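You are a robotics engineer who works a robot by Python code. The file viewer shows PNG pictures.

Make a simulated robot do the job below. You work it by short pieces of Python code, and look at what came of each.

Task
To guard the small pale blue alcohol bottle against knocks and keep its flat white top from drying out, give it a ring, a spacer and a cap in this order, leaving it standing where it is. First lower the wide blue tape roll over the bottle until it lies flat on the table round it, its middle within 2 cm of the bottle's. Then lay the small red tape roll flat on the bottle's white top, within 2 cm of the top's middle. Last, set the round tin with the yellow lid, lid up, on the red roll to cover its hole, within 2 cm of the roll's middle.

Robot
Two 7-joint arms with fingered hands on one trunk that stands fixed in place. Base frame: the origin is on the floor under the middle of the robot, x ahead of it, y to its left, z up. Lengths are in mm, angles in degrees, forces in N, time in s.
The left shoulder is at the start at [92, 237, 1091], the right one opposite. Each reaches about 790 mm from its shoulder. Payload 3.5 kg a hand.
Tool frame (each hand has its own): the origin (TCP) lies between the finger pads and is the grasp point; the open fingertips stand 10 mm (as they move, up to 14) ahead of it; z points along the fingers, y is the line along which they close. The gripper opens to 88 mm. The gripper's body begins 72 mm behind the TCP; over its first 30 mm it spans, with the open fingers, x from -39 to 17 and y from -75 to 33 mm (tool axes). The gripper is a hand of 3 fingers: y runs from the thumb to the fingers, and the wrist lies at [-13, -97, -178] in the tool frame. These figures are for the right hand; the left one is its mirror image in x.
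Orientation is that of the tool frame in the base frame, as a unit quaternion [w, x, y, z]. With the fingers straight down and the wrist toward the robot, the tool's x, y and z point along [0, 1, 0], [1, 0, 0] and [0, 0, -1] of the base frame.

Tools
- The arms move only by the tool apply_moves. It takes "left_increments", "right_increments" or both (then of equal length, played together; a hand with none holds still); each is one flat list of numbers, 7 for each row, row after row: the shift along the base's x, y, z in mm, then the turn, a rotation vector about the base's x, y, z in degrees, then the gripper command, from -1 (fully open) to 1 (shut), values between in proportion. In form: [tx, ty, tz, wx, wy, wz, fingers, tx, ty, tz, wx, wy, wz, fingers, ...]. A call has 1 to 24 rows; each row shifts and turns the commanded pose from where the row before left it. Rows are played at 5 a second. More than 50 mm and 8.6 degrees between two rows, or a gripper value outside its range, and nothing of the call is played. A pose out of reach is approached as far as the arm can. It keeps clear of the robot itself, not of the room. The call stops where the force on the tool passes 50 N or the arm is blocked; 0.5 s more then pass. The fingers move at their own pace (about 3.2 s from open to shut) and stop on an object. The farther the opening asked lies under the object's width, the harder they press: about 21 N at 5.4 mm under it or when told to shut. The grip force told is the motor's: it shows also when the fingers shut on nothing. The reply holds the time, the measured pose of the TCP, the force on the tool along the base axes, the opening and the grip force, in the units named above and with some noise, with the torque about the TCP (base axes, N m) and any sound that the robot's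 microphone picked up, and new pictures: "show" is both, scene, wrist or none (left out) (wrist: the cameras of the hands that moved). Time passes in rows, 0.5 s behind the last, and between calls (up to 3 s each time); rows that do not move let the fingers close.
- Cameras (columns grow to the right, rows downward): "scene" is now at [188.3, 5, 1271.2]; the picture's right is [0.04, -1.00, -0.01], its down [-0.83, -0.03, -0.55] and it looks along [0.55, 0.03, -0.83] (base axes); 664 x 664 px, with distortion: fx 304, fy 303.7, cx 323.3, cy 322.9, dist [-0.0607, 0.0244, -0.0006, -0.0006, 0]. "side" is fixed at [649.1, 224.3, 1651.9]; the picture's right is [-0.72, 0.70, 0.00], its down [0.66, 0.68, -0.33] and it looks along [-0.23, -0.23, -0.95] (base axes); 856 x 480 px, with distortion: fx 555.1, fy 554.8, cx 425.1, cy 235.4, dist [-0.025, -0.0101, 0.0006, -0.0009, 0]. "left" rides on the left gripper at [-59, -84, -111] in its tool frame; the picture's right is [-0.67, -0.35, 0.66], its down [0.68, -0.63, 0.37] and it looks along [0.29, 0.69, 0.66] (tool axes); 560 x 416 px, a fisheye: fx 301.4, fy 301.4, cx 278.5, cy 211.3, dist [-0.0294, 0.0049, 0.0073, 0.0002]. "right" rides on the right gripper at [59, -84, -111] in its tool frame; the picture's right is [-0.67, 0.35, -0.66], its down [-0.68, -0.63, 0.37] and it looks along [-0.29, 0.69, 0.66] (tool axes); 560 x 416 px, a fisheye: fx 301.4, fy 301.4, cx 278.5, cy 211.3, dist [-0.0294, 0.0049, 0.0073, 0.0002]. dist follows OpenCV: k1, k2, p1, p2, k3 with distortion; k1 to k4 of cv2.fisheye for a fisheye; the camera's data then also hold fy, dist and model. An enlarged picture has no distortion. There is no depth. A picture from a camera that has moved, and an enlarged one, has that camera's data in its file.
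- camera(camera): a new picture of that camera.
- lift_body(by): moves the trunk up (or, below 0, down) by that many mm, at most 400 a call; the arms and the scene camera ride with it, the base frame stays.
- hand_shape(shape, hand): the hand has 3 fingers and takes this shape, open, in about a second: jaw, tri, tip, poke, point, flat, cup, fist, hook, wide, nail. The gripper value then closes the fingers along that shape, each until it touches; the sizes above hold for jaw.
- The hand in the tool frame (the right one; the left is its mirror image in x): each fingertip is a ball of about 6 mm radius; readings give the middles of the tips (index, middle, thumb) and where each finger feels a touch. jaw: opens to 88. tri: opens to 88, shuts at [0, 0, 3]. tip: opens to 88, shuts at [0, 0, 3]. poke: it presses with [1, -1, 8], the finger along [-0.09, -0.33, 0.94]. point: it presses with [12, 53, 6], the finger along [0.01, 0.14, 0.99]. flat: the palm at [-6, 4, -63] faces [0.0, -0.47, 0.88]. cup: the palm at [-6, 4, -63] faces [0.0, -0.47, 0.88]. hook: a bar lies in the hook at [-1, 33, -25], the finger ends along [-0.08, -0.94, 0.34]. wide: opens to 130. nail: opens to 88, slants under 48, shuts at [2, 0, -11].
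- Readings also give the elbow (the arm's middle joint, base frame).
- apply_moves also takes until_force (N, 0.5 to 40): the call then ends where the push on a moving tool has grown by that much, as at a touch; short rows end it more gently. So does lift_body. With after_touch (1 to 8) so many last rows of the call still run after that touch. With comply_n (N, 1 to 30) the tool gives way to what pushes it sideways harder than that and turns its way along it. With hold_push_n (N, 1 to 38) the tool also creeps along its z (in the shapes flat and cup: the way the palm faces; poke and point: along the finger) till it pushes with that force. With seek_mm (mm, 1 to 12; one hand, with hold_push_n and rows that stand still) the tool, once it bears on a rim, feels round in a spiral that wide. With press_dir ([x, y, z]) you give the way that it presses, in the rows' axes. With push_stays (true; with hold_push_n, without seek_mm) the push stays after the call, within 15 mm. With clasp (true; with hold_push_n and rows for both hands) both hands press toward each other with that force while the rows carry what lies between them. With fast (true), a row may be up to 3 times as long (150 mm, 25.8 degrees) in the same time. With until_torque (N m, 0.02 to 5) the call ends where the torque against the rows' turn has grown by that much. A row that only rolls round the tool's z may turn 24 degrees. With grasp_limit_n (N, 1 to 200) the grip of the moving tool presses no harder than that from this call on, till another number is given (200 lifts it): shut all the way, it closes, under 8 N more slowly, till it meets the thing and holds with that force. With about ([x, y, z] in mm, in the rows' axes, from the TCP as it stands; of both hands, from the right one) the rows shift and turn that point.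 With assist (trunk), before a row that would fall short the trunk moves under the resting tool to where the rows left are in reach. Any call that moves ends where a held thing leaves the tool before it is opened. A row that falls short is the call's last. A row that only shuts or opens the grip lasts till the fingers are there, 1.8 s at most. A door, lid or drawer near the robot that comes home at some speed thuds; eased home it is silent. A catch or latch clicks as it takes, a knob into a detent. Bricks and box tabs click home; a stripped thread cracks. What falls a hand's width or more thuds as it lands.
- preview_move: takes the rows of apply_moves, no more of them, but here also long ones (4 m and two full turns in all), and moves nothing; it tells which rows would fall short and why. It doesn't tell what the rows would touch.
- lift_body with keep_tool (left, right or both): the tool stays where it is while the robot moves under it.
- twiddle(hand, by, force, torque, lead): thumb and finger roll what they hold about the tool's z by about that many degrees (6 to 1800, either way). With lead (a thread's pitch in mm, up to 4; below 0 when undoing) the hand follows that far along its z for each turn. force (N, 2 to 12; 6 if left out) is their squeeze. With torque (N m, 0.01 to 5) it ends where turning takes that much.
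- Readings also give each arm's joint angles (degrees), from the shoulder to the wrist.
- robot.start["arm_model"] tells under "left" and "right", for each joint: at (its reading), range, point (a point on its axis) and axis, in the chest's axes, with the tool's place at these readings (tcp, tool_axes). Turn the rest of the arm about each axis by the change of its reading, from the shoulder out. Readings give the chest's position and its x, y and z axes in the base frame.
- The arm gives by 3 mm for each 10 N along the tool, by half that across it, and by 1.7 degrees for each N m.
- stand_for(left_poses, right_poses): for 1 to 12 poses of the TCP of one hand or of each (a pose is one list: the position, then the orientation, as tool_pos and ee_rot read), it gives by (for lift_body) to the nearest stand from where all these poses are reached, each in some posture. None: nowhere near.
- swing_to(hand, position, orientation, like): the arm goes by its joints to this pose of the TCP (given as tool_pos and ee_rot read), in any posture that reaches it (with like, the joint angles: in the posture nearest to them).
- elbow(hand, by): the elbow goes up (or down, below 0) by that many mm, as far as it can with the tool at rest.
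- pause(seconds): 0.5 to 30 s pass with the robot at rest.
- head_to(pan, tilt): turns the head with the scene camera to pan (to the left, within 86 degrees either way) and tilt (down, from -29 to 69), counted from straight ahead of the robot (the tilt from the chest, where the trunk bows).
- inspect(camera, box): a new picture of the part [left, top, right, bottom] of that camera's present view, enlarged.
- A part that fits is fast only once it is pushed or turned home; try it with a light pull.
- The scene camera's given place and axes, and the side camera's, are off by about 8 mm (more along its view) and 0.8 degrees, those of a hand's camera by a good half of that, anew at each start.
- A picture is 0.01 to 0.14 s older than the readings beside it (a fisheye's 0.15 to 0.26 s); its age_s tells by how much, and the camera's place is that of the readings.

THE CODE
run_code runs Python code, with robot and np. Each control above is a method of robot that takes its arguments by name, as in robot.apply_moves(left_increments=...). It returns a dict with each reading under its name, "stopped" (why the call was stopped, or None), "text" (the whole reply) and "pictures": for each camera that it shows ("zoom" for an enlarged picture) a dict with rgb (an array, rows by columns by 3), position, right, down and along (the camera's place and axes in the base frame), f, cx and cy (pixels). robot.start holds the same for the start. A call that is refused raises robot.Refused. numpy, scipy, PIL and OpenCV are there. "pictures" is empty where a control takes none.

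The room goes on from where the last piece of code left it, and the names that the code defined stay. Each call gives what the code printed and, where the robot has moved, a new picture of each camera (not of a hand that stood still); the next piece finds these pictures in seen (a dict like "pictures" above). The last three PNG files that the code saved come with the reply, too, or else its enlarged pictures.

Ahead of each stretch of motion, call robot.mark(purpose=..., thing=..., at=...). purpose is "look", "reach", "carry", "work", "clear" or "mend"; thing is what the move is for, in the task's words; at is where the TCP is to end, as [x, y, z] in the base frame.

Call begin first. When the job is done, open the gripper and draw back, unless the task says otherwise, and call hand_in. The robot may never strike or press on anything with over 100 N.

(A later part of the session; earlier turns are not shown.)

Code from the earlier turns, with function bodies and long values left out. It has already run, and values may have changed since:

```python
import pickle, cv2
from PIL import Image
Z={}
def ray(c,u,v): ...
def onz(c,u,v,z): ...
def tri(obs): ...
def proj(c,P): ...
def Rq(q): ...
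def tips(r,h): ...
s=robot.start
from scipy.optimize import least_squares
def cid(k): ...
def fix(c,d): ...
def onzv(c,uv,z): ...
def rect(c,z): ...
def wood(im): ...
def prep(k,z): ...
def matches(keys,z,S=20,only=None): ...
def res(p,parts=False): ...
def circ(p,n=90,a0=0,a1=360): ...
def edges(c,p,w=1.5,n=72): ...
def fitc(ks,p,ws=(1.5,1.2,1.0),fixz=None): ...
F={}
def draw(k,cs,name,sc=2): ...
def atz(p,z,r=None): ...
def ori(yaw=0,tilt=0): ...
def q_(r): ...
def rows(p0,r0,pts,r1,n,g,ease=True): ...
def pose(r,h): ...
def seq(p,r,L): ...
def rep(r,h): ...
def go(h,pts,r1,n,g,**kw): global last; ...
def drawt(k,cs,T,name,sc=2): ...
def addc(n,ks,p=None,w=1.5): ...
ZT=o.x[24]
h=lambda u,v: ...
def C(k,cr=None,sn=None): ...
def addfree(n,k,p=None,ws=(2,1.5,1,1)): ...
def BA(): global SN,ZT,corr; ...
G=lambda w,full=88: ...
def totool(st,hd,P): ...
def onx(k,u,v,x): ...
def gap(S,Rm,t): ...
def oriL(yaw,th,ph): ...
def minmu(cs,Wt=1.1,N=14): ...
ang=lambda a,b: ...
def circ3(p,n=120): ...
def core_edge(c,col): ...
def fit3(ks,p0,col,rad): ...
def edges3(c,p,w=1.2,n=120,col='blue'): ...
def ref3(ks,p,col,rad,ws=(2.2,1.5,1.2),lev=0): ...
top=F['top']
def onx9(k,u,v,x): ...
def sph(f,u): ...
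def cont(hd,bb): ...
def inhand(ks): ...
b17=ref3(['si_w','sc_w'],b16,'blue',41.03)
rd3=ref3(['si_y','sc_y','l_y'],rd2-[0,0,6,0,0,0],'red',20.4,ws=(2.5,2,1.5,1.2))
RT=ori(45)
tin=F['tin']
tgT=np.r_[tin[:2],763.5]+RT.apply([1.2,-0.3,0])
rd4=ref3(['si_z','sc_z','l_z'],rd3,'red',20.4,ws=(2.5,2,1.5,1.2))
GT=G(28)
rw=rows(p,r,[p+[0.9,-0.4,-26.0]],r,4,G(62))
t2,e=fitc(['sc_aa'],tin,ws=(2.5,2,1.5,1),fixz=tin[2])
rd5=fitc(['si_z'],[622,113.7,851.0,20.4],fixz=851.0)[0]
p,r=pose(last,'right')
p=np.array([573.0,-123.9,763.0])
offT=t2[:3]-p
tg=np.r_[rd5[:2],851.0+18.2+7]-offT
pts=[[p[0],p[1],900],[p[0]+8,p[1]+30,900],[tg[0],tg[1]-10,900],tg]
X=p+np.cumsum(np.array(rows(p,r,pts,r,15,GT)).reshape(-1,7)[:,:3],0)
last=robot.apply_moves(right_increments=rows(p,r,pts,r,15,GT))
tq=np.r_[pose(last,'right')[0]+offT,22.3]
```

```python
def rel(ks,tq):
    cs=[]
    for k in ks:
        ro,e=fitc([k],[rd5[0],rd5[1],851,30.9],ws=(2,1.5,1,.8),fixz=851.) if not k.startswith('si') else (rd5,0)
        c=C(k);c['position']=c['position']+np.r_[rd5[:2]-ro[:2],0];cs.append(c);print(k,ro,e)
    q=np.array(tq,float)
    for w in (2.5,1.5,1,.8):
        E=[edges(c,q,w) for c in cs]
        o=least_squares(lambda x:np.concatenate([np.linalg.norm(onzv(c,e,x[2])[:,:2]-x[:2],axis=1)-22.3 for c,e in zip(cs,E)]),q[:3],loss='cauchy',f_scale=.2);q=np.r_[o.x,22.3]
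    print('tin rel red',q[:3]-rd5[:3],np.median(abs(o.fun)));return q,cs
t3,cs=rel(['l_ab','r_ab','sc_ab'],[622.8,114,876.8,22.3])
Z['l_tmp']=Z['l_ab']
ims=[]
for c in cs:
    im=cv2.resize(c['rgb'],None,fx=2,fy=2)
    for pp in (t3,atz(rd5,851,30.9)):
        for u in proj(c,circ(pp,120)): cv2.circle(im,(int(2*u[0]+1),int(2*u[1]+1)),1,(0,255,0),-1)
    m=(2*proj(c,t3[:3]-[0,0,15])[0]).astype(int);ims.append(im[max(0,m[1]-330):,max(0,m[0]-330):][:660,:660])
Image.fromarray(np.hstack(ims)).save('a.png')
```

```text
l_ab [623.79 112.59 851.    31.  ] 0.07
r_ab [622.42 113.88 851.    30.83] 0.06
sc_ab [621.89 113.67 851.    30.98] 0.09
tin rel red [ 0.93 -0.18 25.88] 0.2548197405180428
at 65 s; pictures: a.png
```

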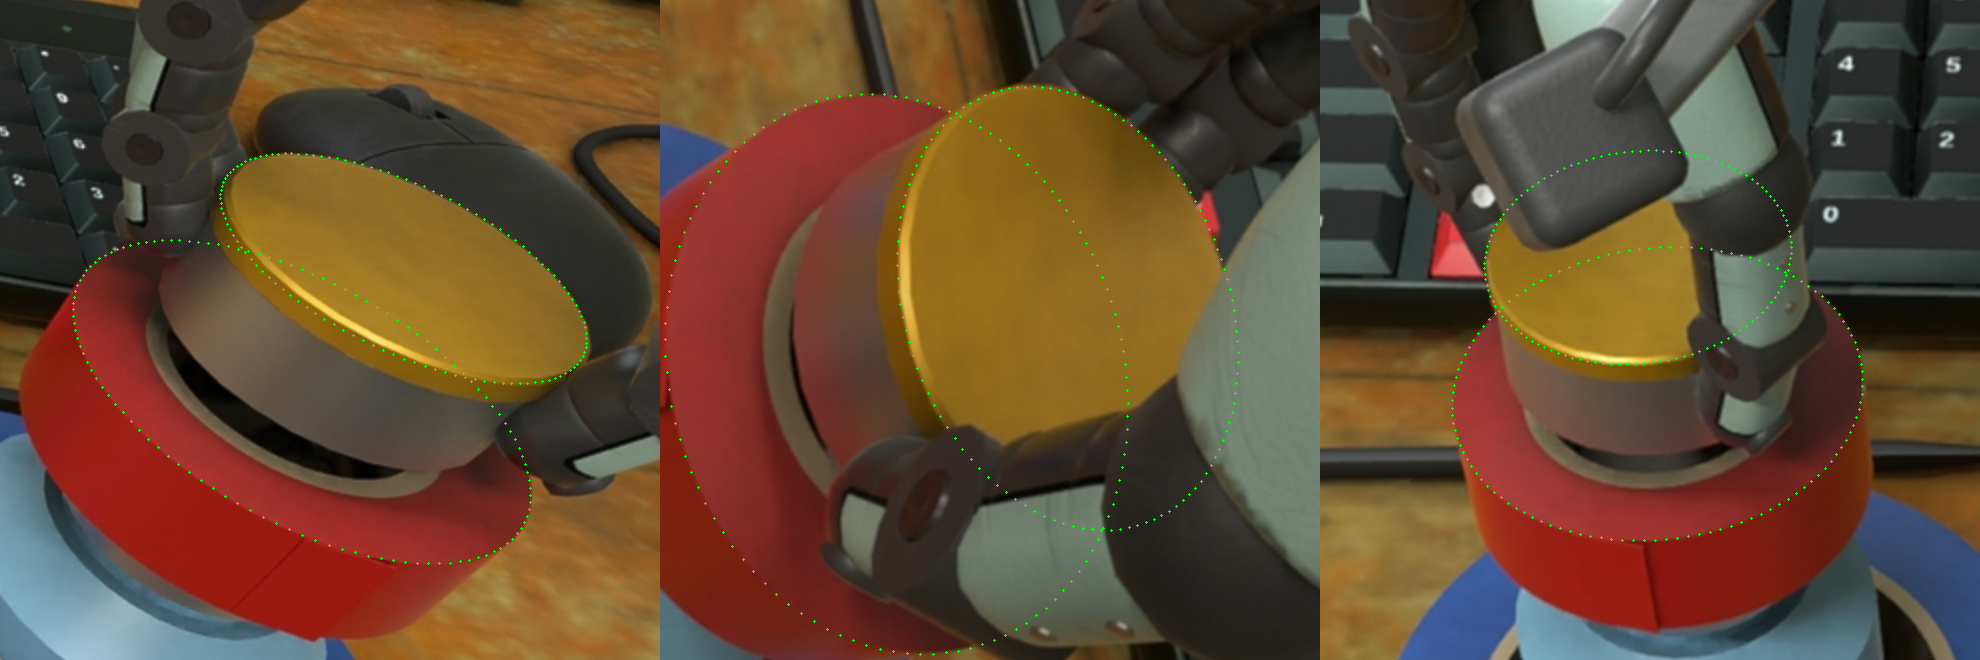

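```python
last=robot.apply_moves(right_increments=[-0.7,0.1,-3,0,0,0,GT, -0.3,0,-2.4,0,0,0,GT, 0,0,-1.6,0,0,0,GT, 0,0,-0.9,0,0,0,GT],until_force=2.0);rep(last,'right');s21=last
Z['sc_ac']=robot.inspect(camera='scene', box=[235,215,335,315])['pictures']['zoom']
Z['l_ac']=robot.inspect(camera='left', box=[410,170,540,310])['pictures']['zoom']
Z['r_ac']=robot.inspect(camera='right', box=[170,150,380,360])['pictures']['zoom']
t4,cs=rel(['l_ac','r_ac','sc_ac'],[622.2,114,869.3,22.3])
```

```text
t 66.9 stopped None
  tool_pos [620.6, 114.4, 862.8]
  ee_rot [-0.001, 0.383, 0.924, 0.0]
  wrist_force [-0.1, 0.8, 0.1]
  moment [-0.01, 0.02, 0.04]
  width 37.7
  grip_force 4.7
  fingertips [[4.8, 24.4, 3.6], [-9.9, 24.9, 2.3], [1.2, -26.1, 3.1]]
  joint angles [92.8, 17.0, -68.1, 60.0, 84.7, -63.1, 36.7]
  elbow [391.9, -201.3, 1052.8]
  {'right_touch': [[4.2, 20.4, 3.9], [-7.4, 20.5, 2.9], [0.1, -21.7, 2.6]], "right joints allow a turn about the tool's z of": [70.0, -40.0], 'chest position': [37.6, 1.7, 1090.5]}
l_ac [623.98 112.41 851.    31.4 ] 0.17
r_ac [620.34 113.2  851.    30.95] 0.1
sc_ac [621.9  113.57 851.    30.97] 0.05
tin rel red [-0.5   0.19 18.39] 0.24211503138625545
at 67 s; pictures: scene, right, side, 146_zoom.png, 147_zoom.png, 148_zoom.png
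```

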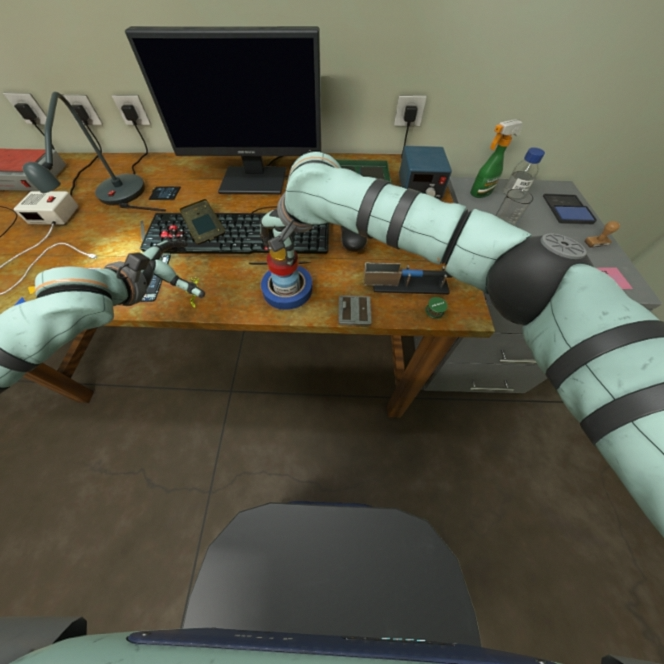

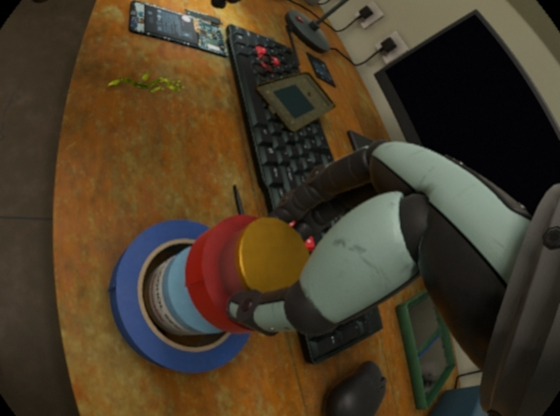

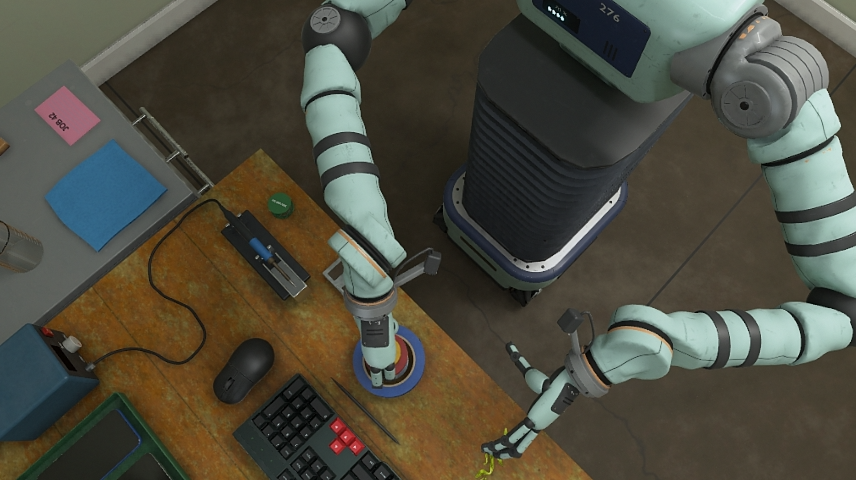

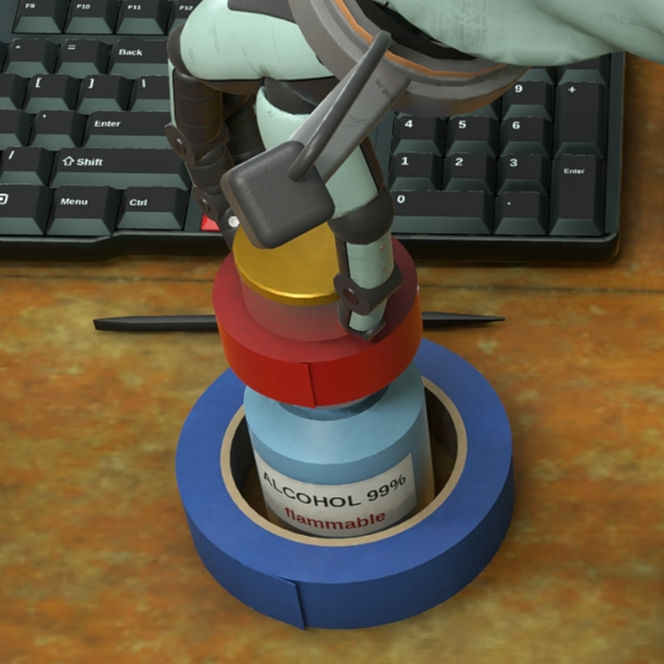

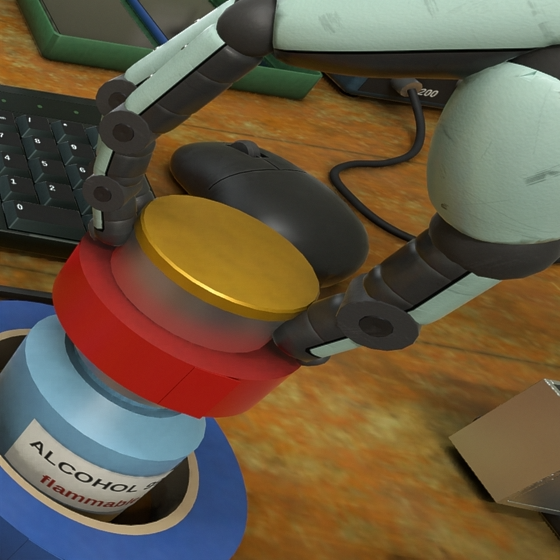

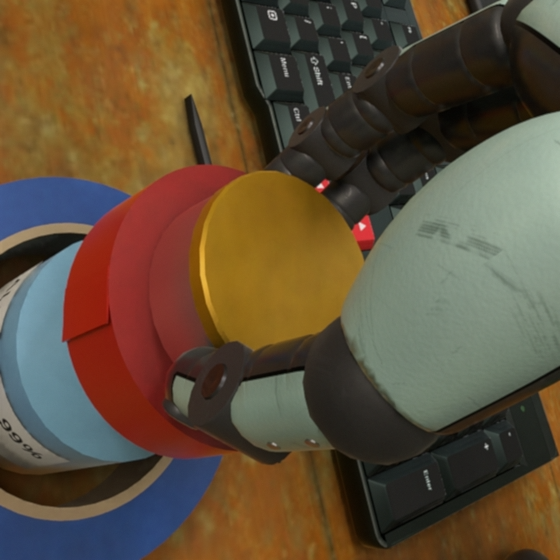

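```python
robot.mark(purpose='clear',thing='round tin with the yellow lid',at=[560,-40,960])
p,r=pose(last,'right')
last=robot.apply_moves(right_increments=[0,0,0,0,0,0,G(56)]+rows(p,r,[p+[0,0,60],p+[0,0,95],[560,-40,960]],r,11,-1));rep(last,'right');s22=last
Z['si_ad']=robot.inspect(camera='side', box=[320,310,460,405])['pictures']['zoom']
Z['sc_ad']=robot.inspect(camera='scene', box=[235,220,335,320])['pictures']['zoom']
Z['l_ad']=robot.inspect(camera='left', box=[360,190,550,380])['pictures']['zoom']
bf=ref3(['si_ad','sc_ad'],b17,'blue',41.03)
rf=fitc(['si_ad','sc_ad'],[622.2,114,851,30.9],fixz=851.);tf=fitc(['si_ad','sc_ad'],[622,114,869.2,22.3]);sh=fitc(['sc_ad'],[621.4,113.5,ZT+52.3,28.3],fixz=ZT+52.3)
print('red',rf,'tin',tf,'bottle shoulder',sh,'before',fitc(['sc_a'],[621.4,113.5,ZT+52.3,28.3],fixz=ZT+52.3))
now=robot.camera(camera='side')['pictures']['side']['rgb'];nsc=robot.camera(camera='scene')['pictures']['scene']['rgb']
Image.fromarray(np.vstack([s['pictures']['side']['rgb'],now])).save('a.png')
Image.fromarray(cv2.resize(np.vstack([s['pictures']['scene']['rgb'][100:350],nsc[100:350]]),None,fx=2,fy=2,interpolation=cv2.INTER_CUBIC)).save('b.png')
Image.fromarray(np.hstack([cv2.resize(Z[k]['rgb'],(int(Z[k]['rgb'].shape[1]*560/Z[k]['rgb'].shape[0]),560)) for k in ('si_ad','sc_ad','l_ad')])).save('c.png')
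```

```text
t 70.7 stopped None
  tool_pos [560.9, -39.1, 959.8]
  ee_rot [-0.001, 0.383, 0.924, 0.001]
  wrist_force [0.8, 0.6, 0.5]
  moment [0.03, -0.03, 0.02]
  width 82.7
  grip_force 0.1
  fingertips [[6.5, 49.5, 2.1], [-9.7, 49.3, 3.9], [0.0, -49.5, 1.1]]
  joint angles [91.4, 51.7, -63.0, 100.7, 96.8, -74.0, 47.0]
  elbow [365.4, -369.7, 1108.4]
  {"right joints allow a turn about the tool's z of": [130.0, -100.0], 'chest position': [37.1, -0.2, 1091.0]}
ref [622.16 113.16 776.58  41.03  -0.02   0.03] [(89, 0.08), (87, 0.01)]
red (array([622.24, 113.98, 851.  ,  31.28]), 0.26) tin (array([621.83, 112.9 , 869.02,  22.21]), 0.26) bottle shoulder (array([621.18, 113.31, 804.12,  29.  ]), 0.07) before (array([621.29, 113.42, 804.12,  28.93]), 0.07)
at 71 s; pictures: scene, right, side, a.png, b.png
```

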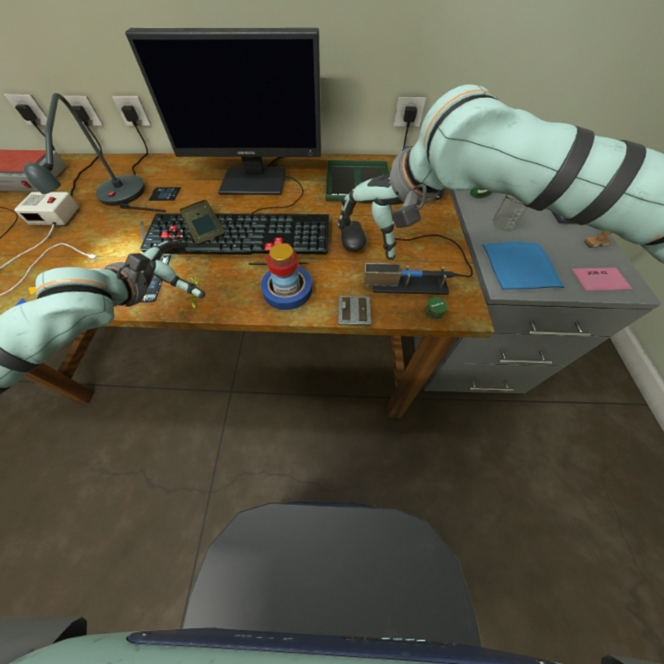

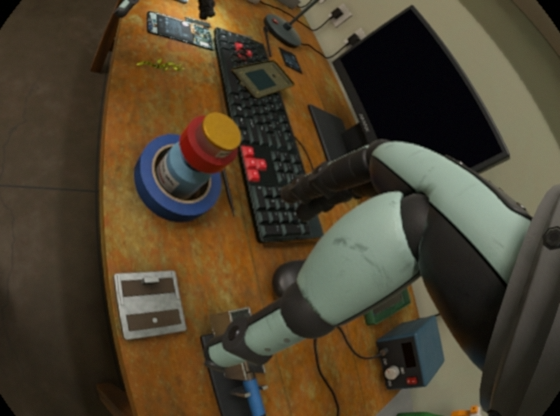

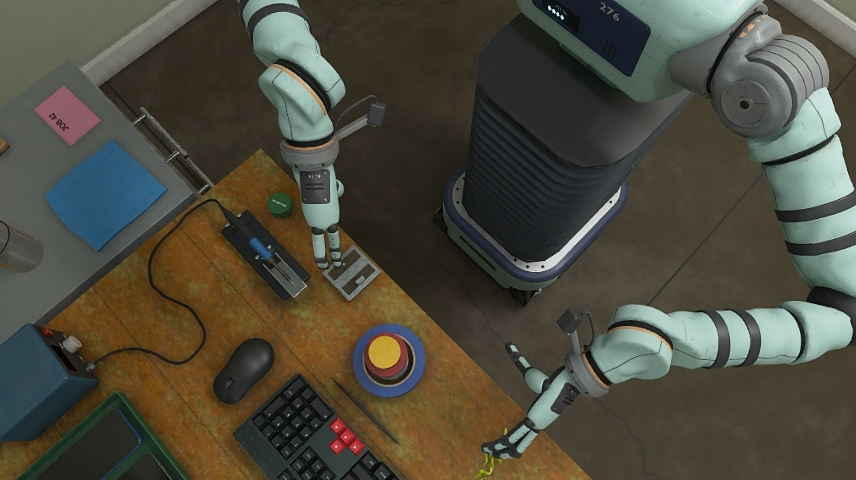

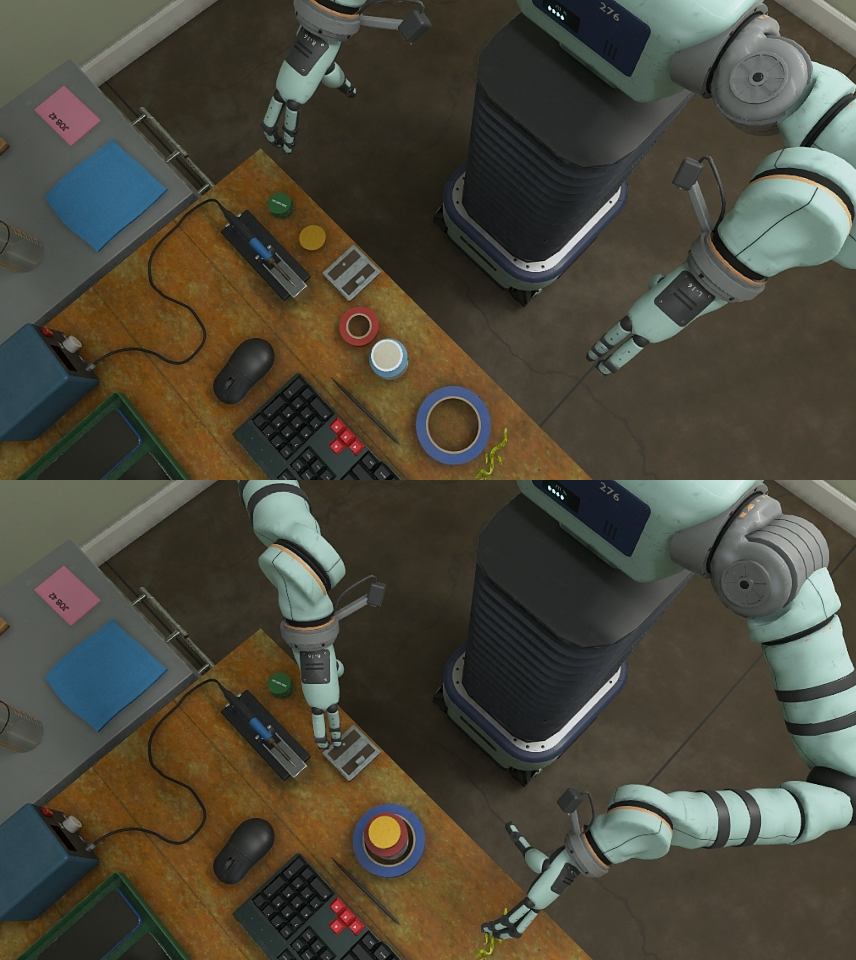

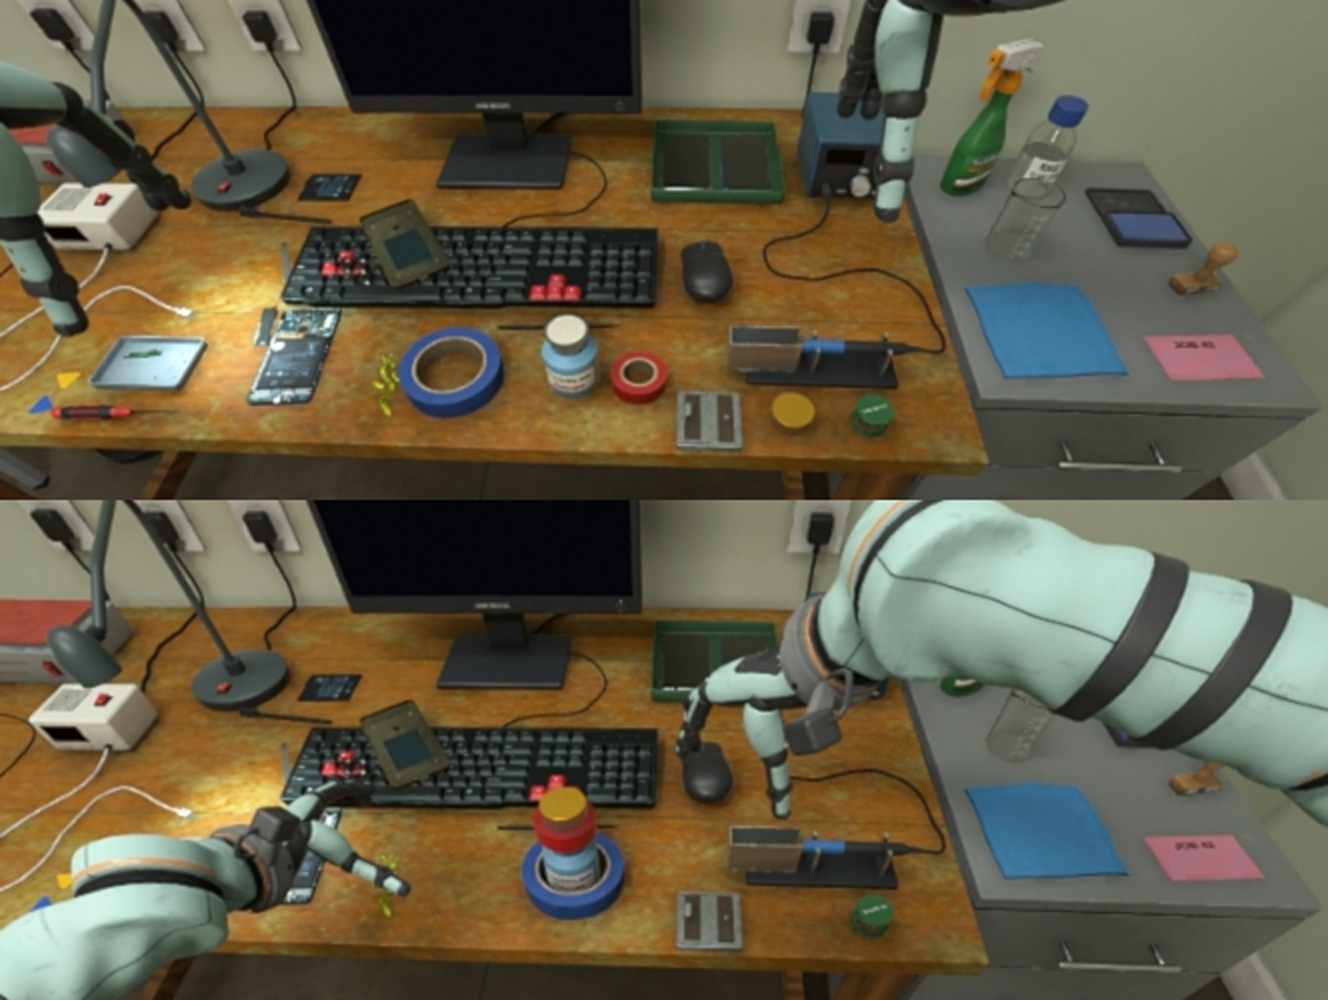

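View /workdir/runs/start0/c.png

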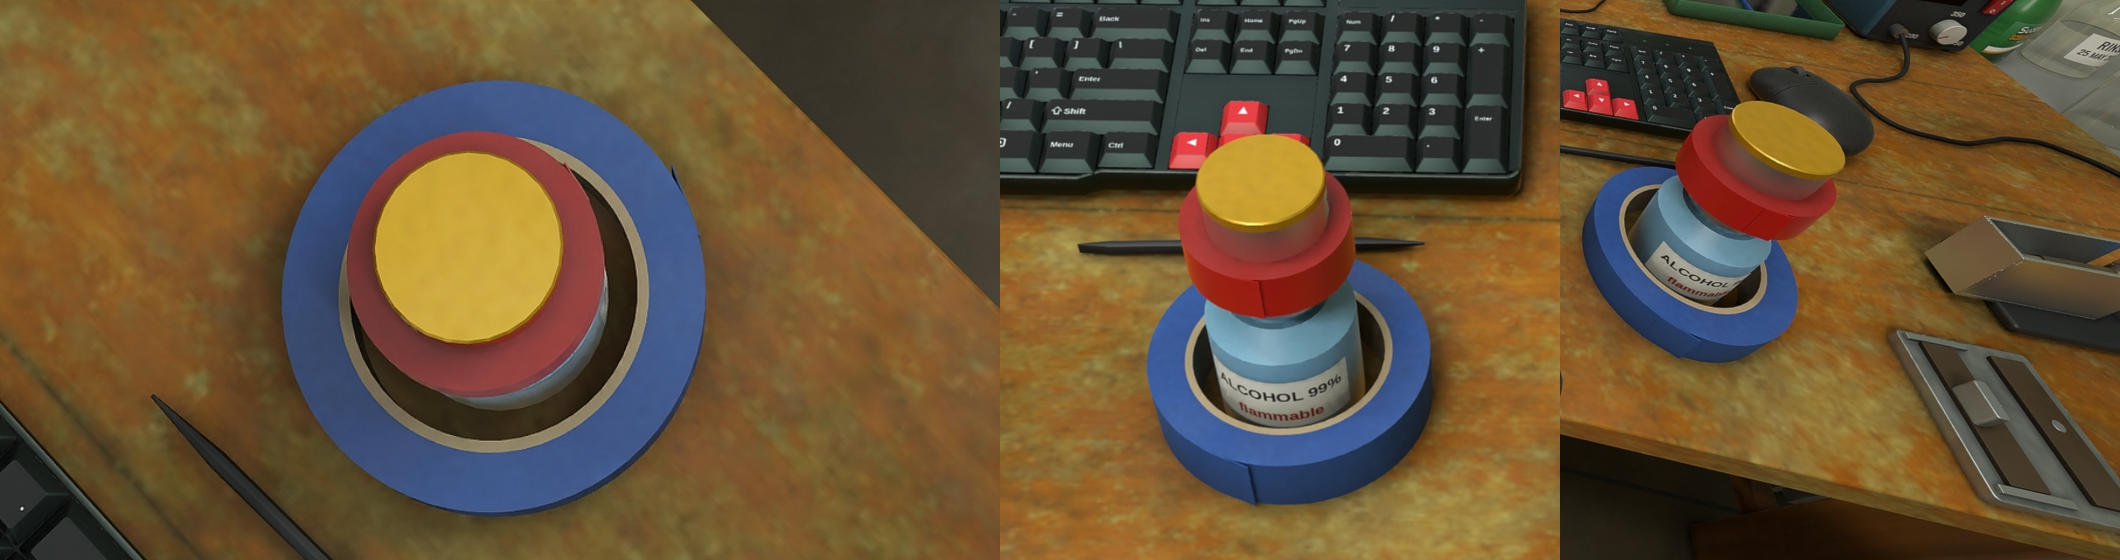

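Request:
hand_in()

```text
Handed in.
```

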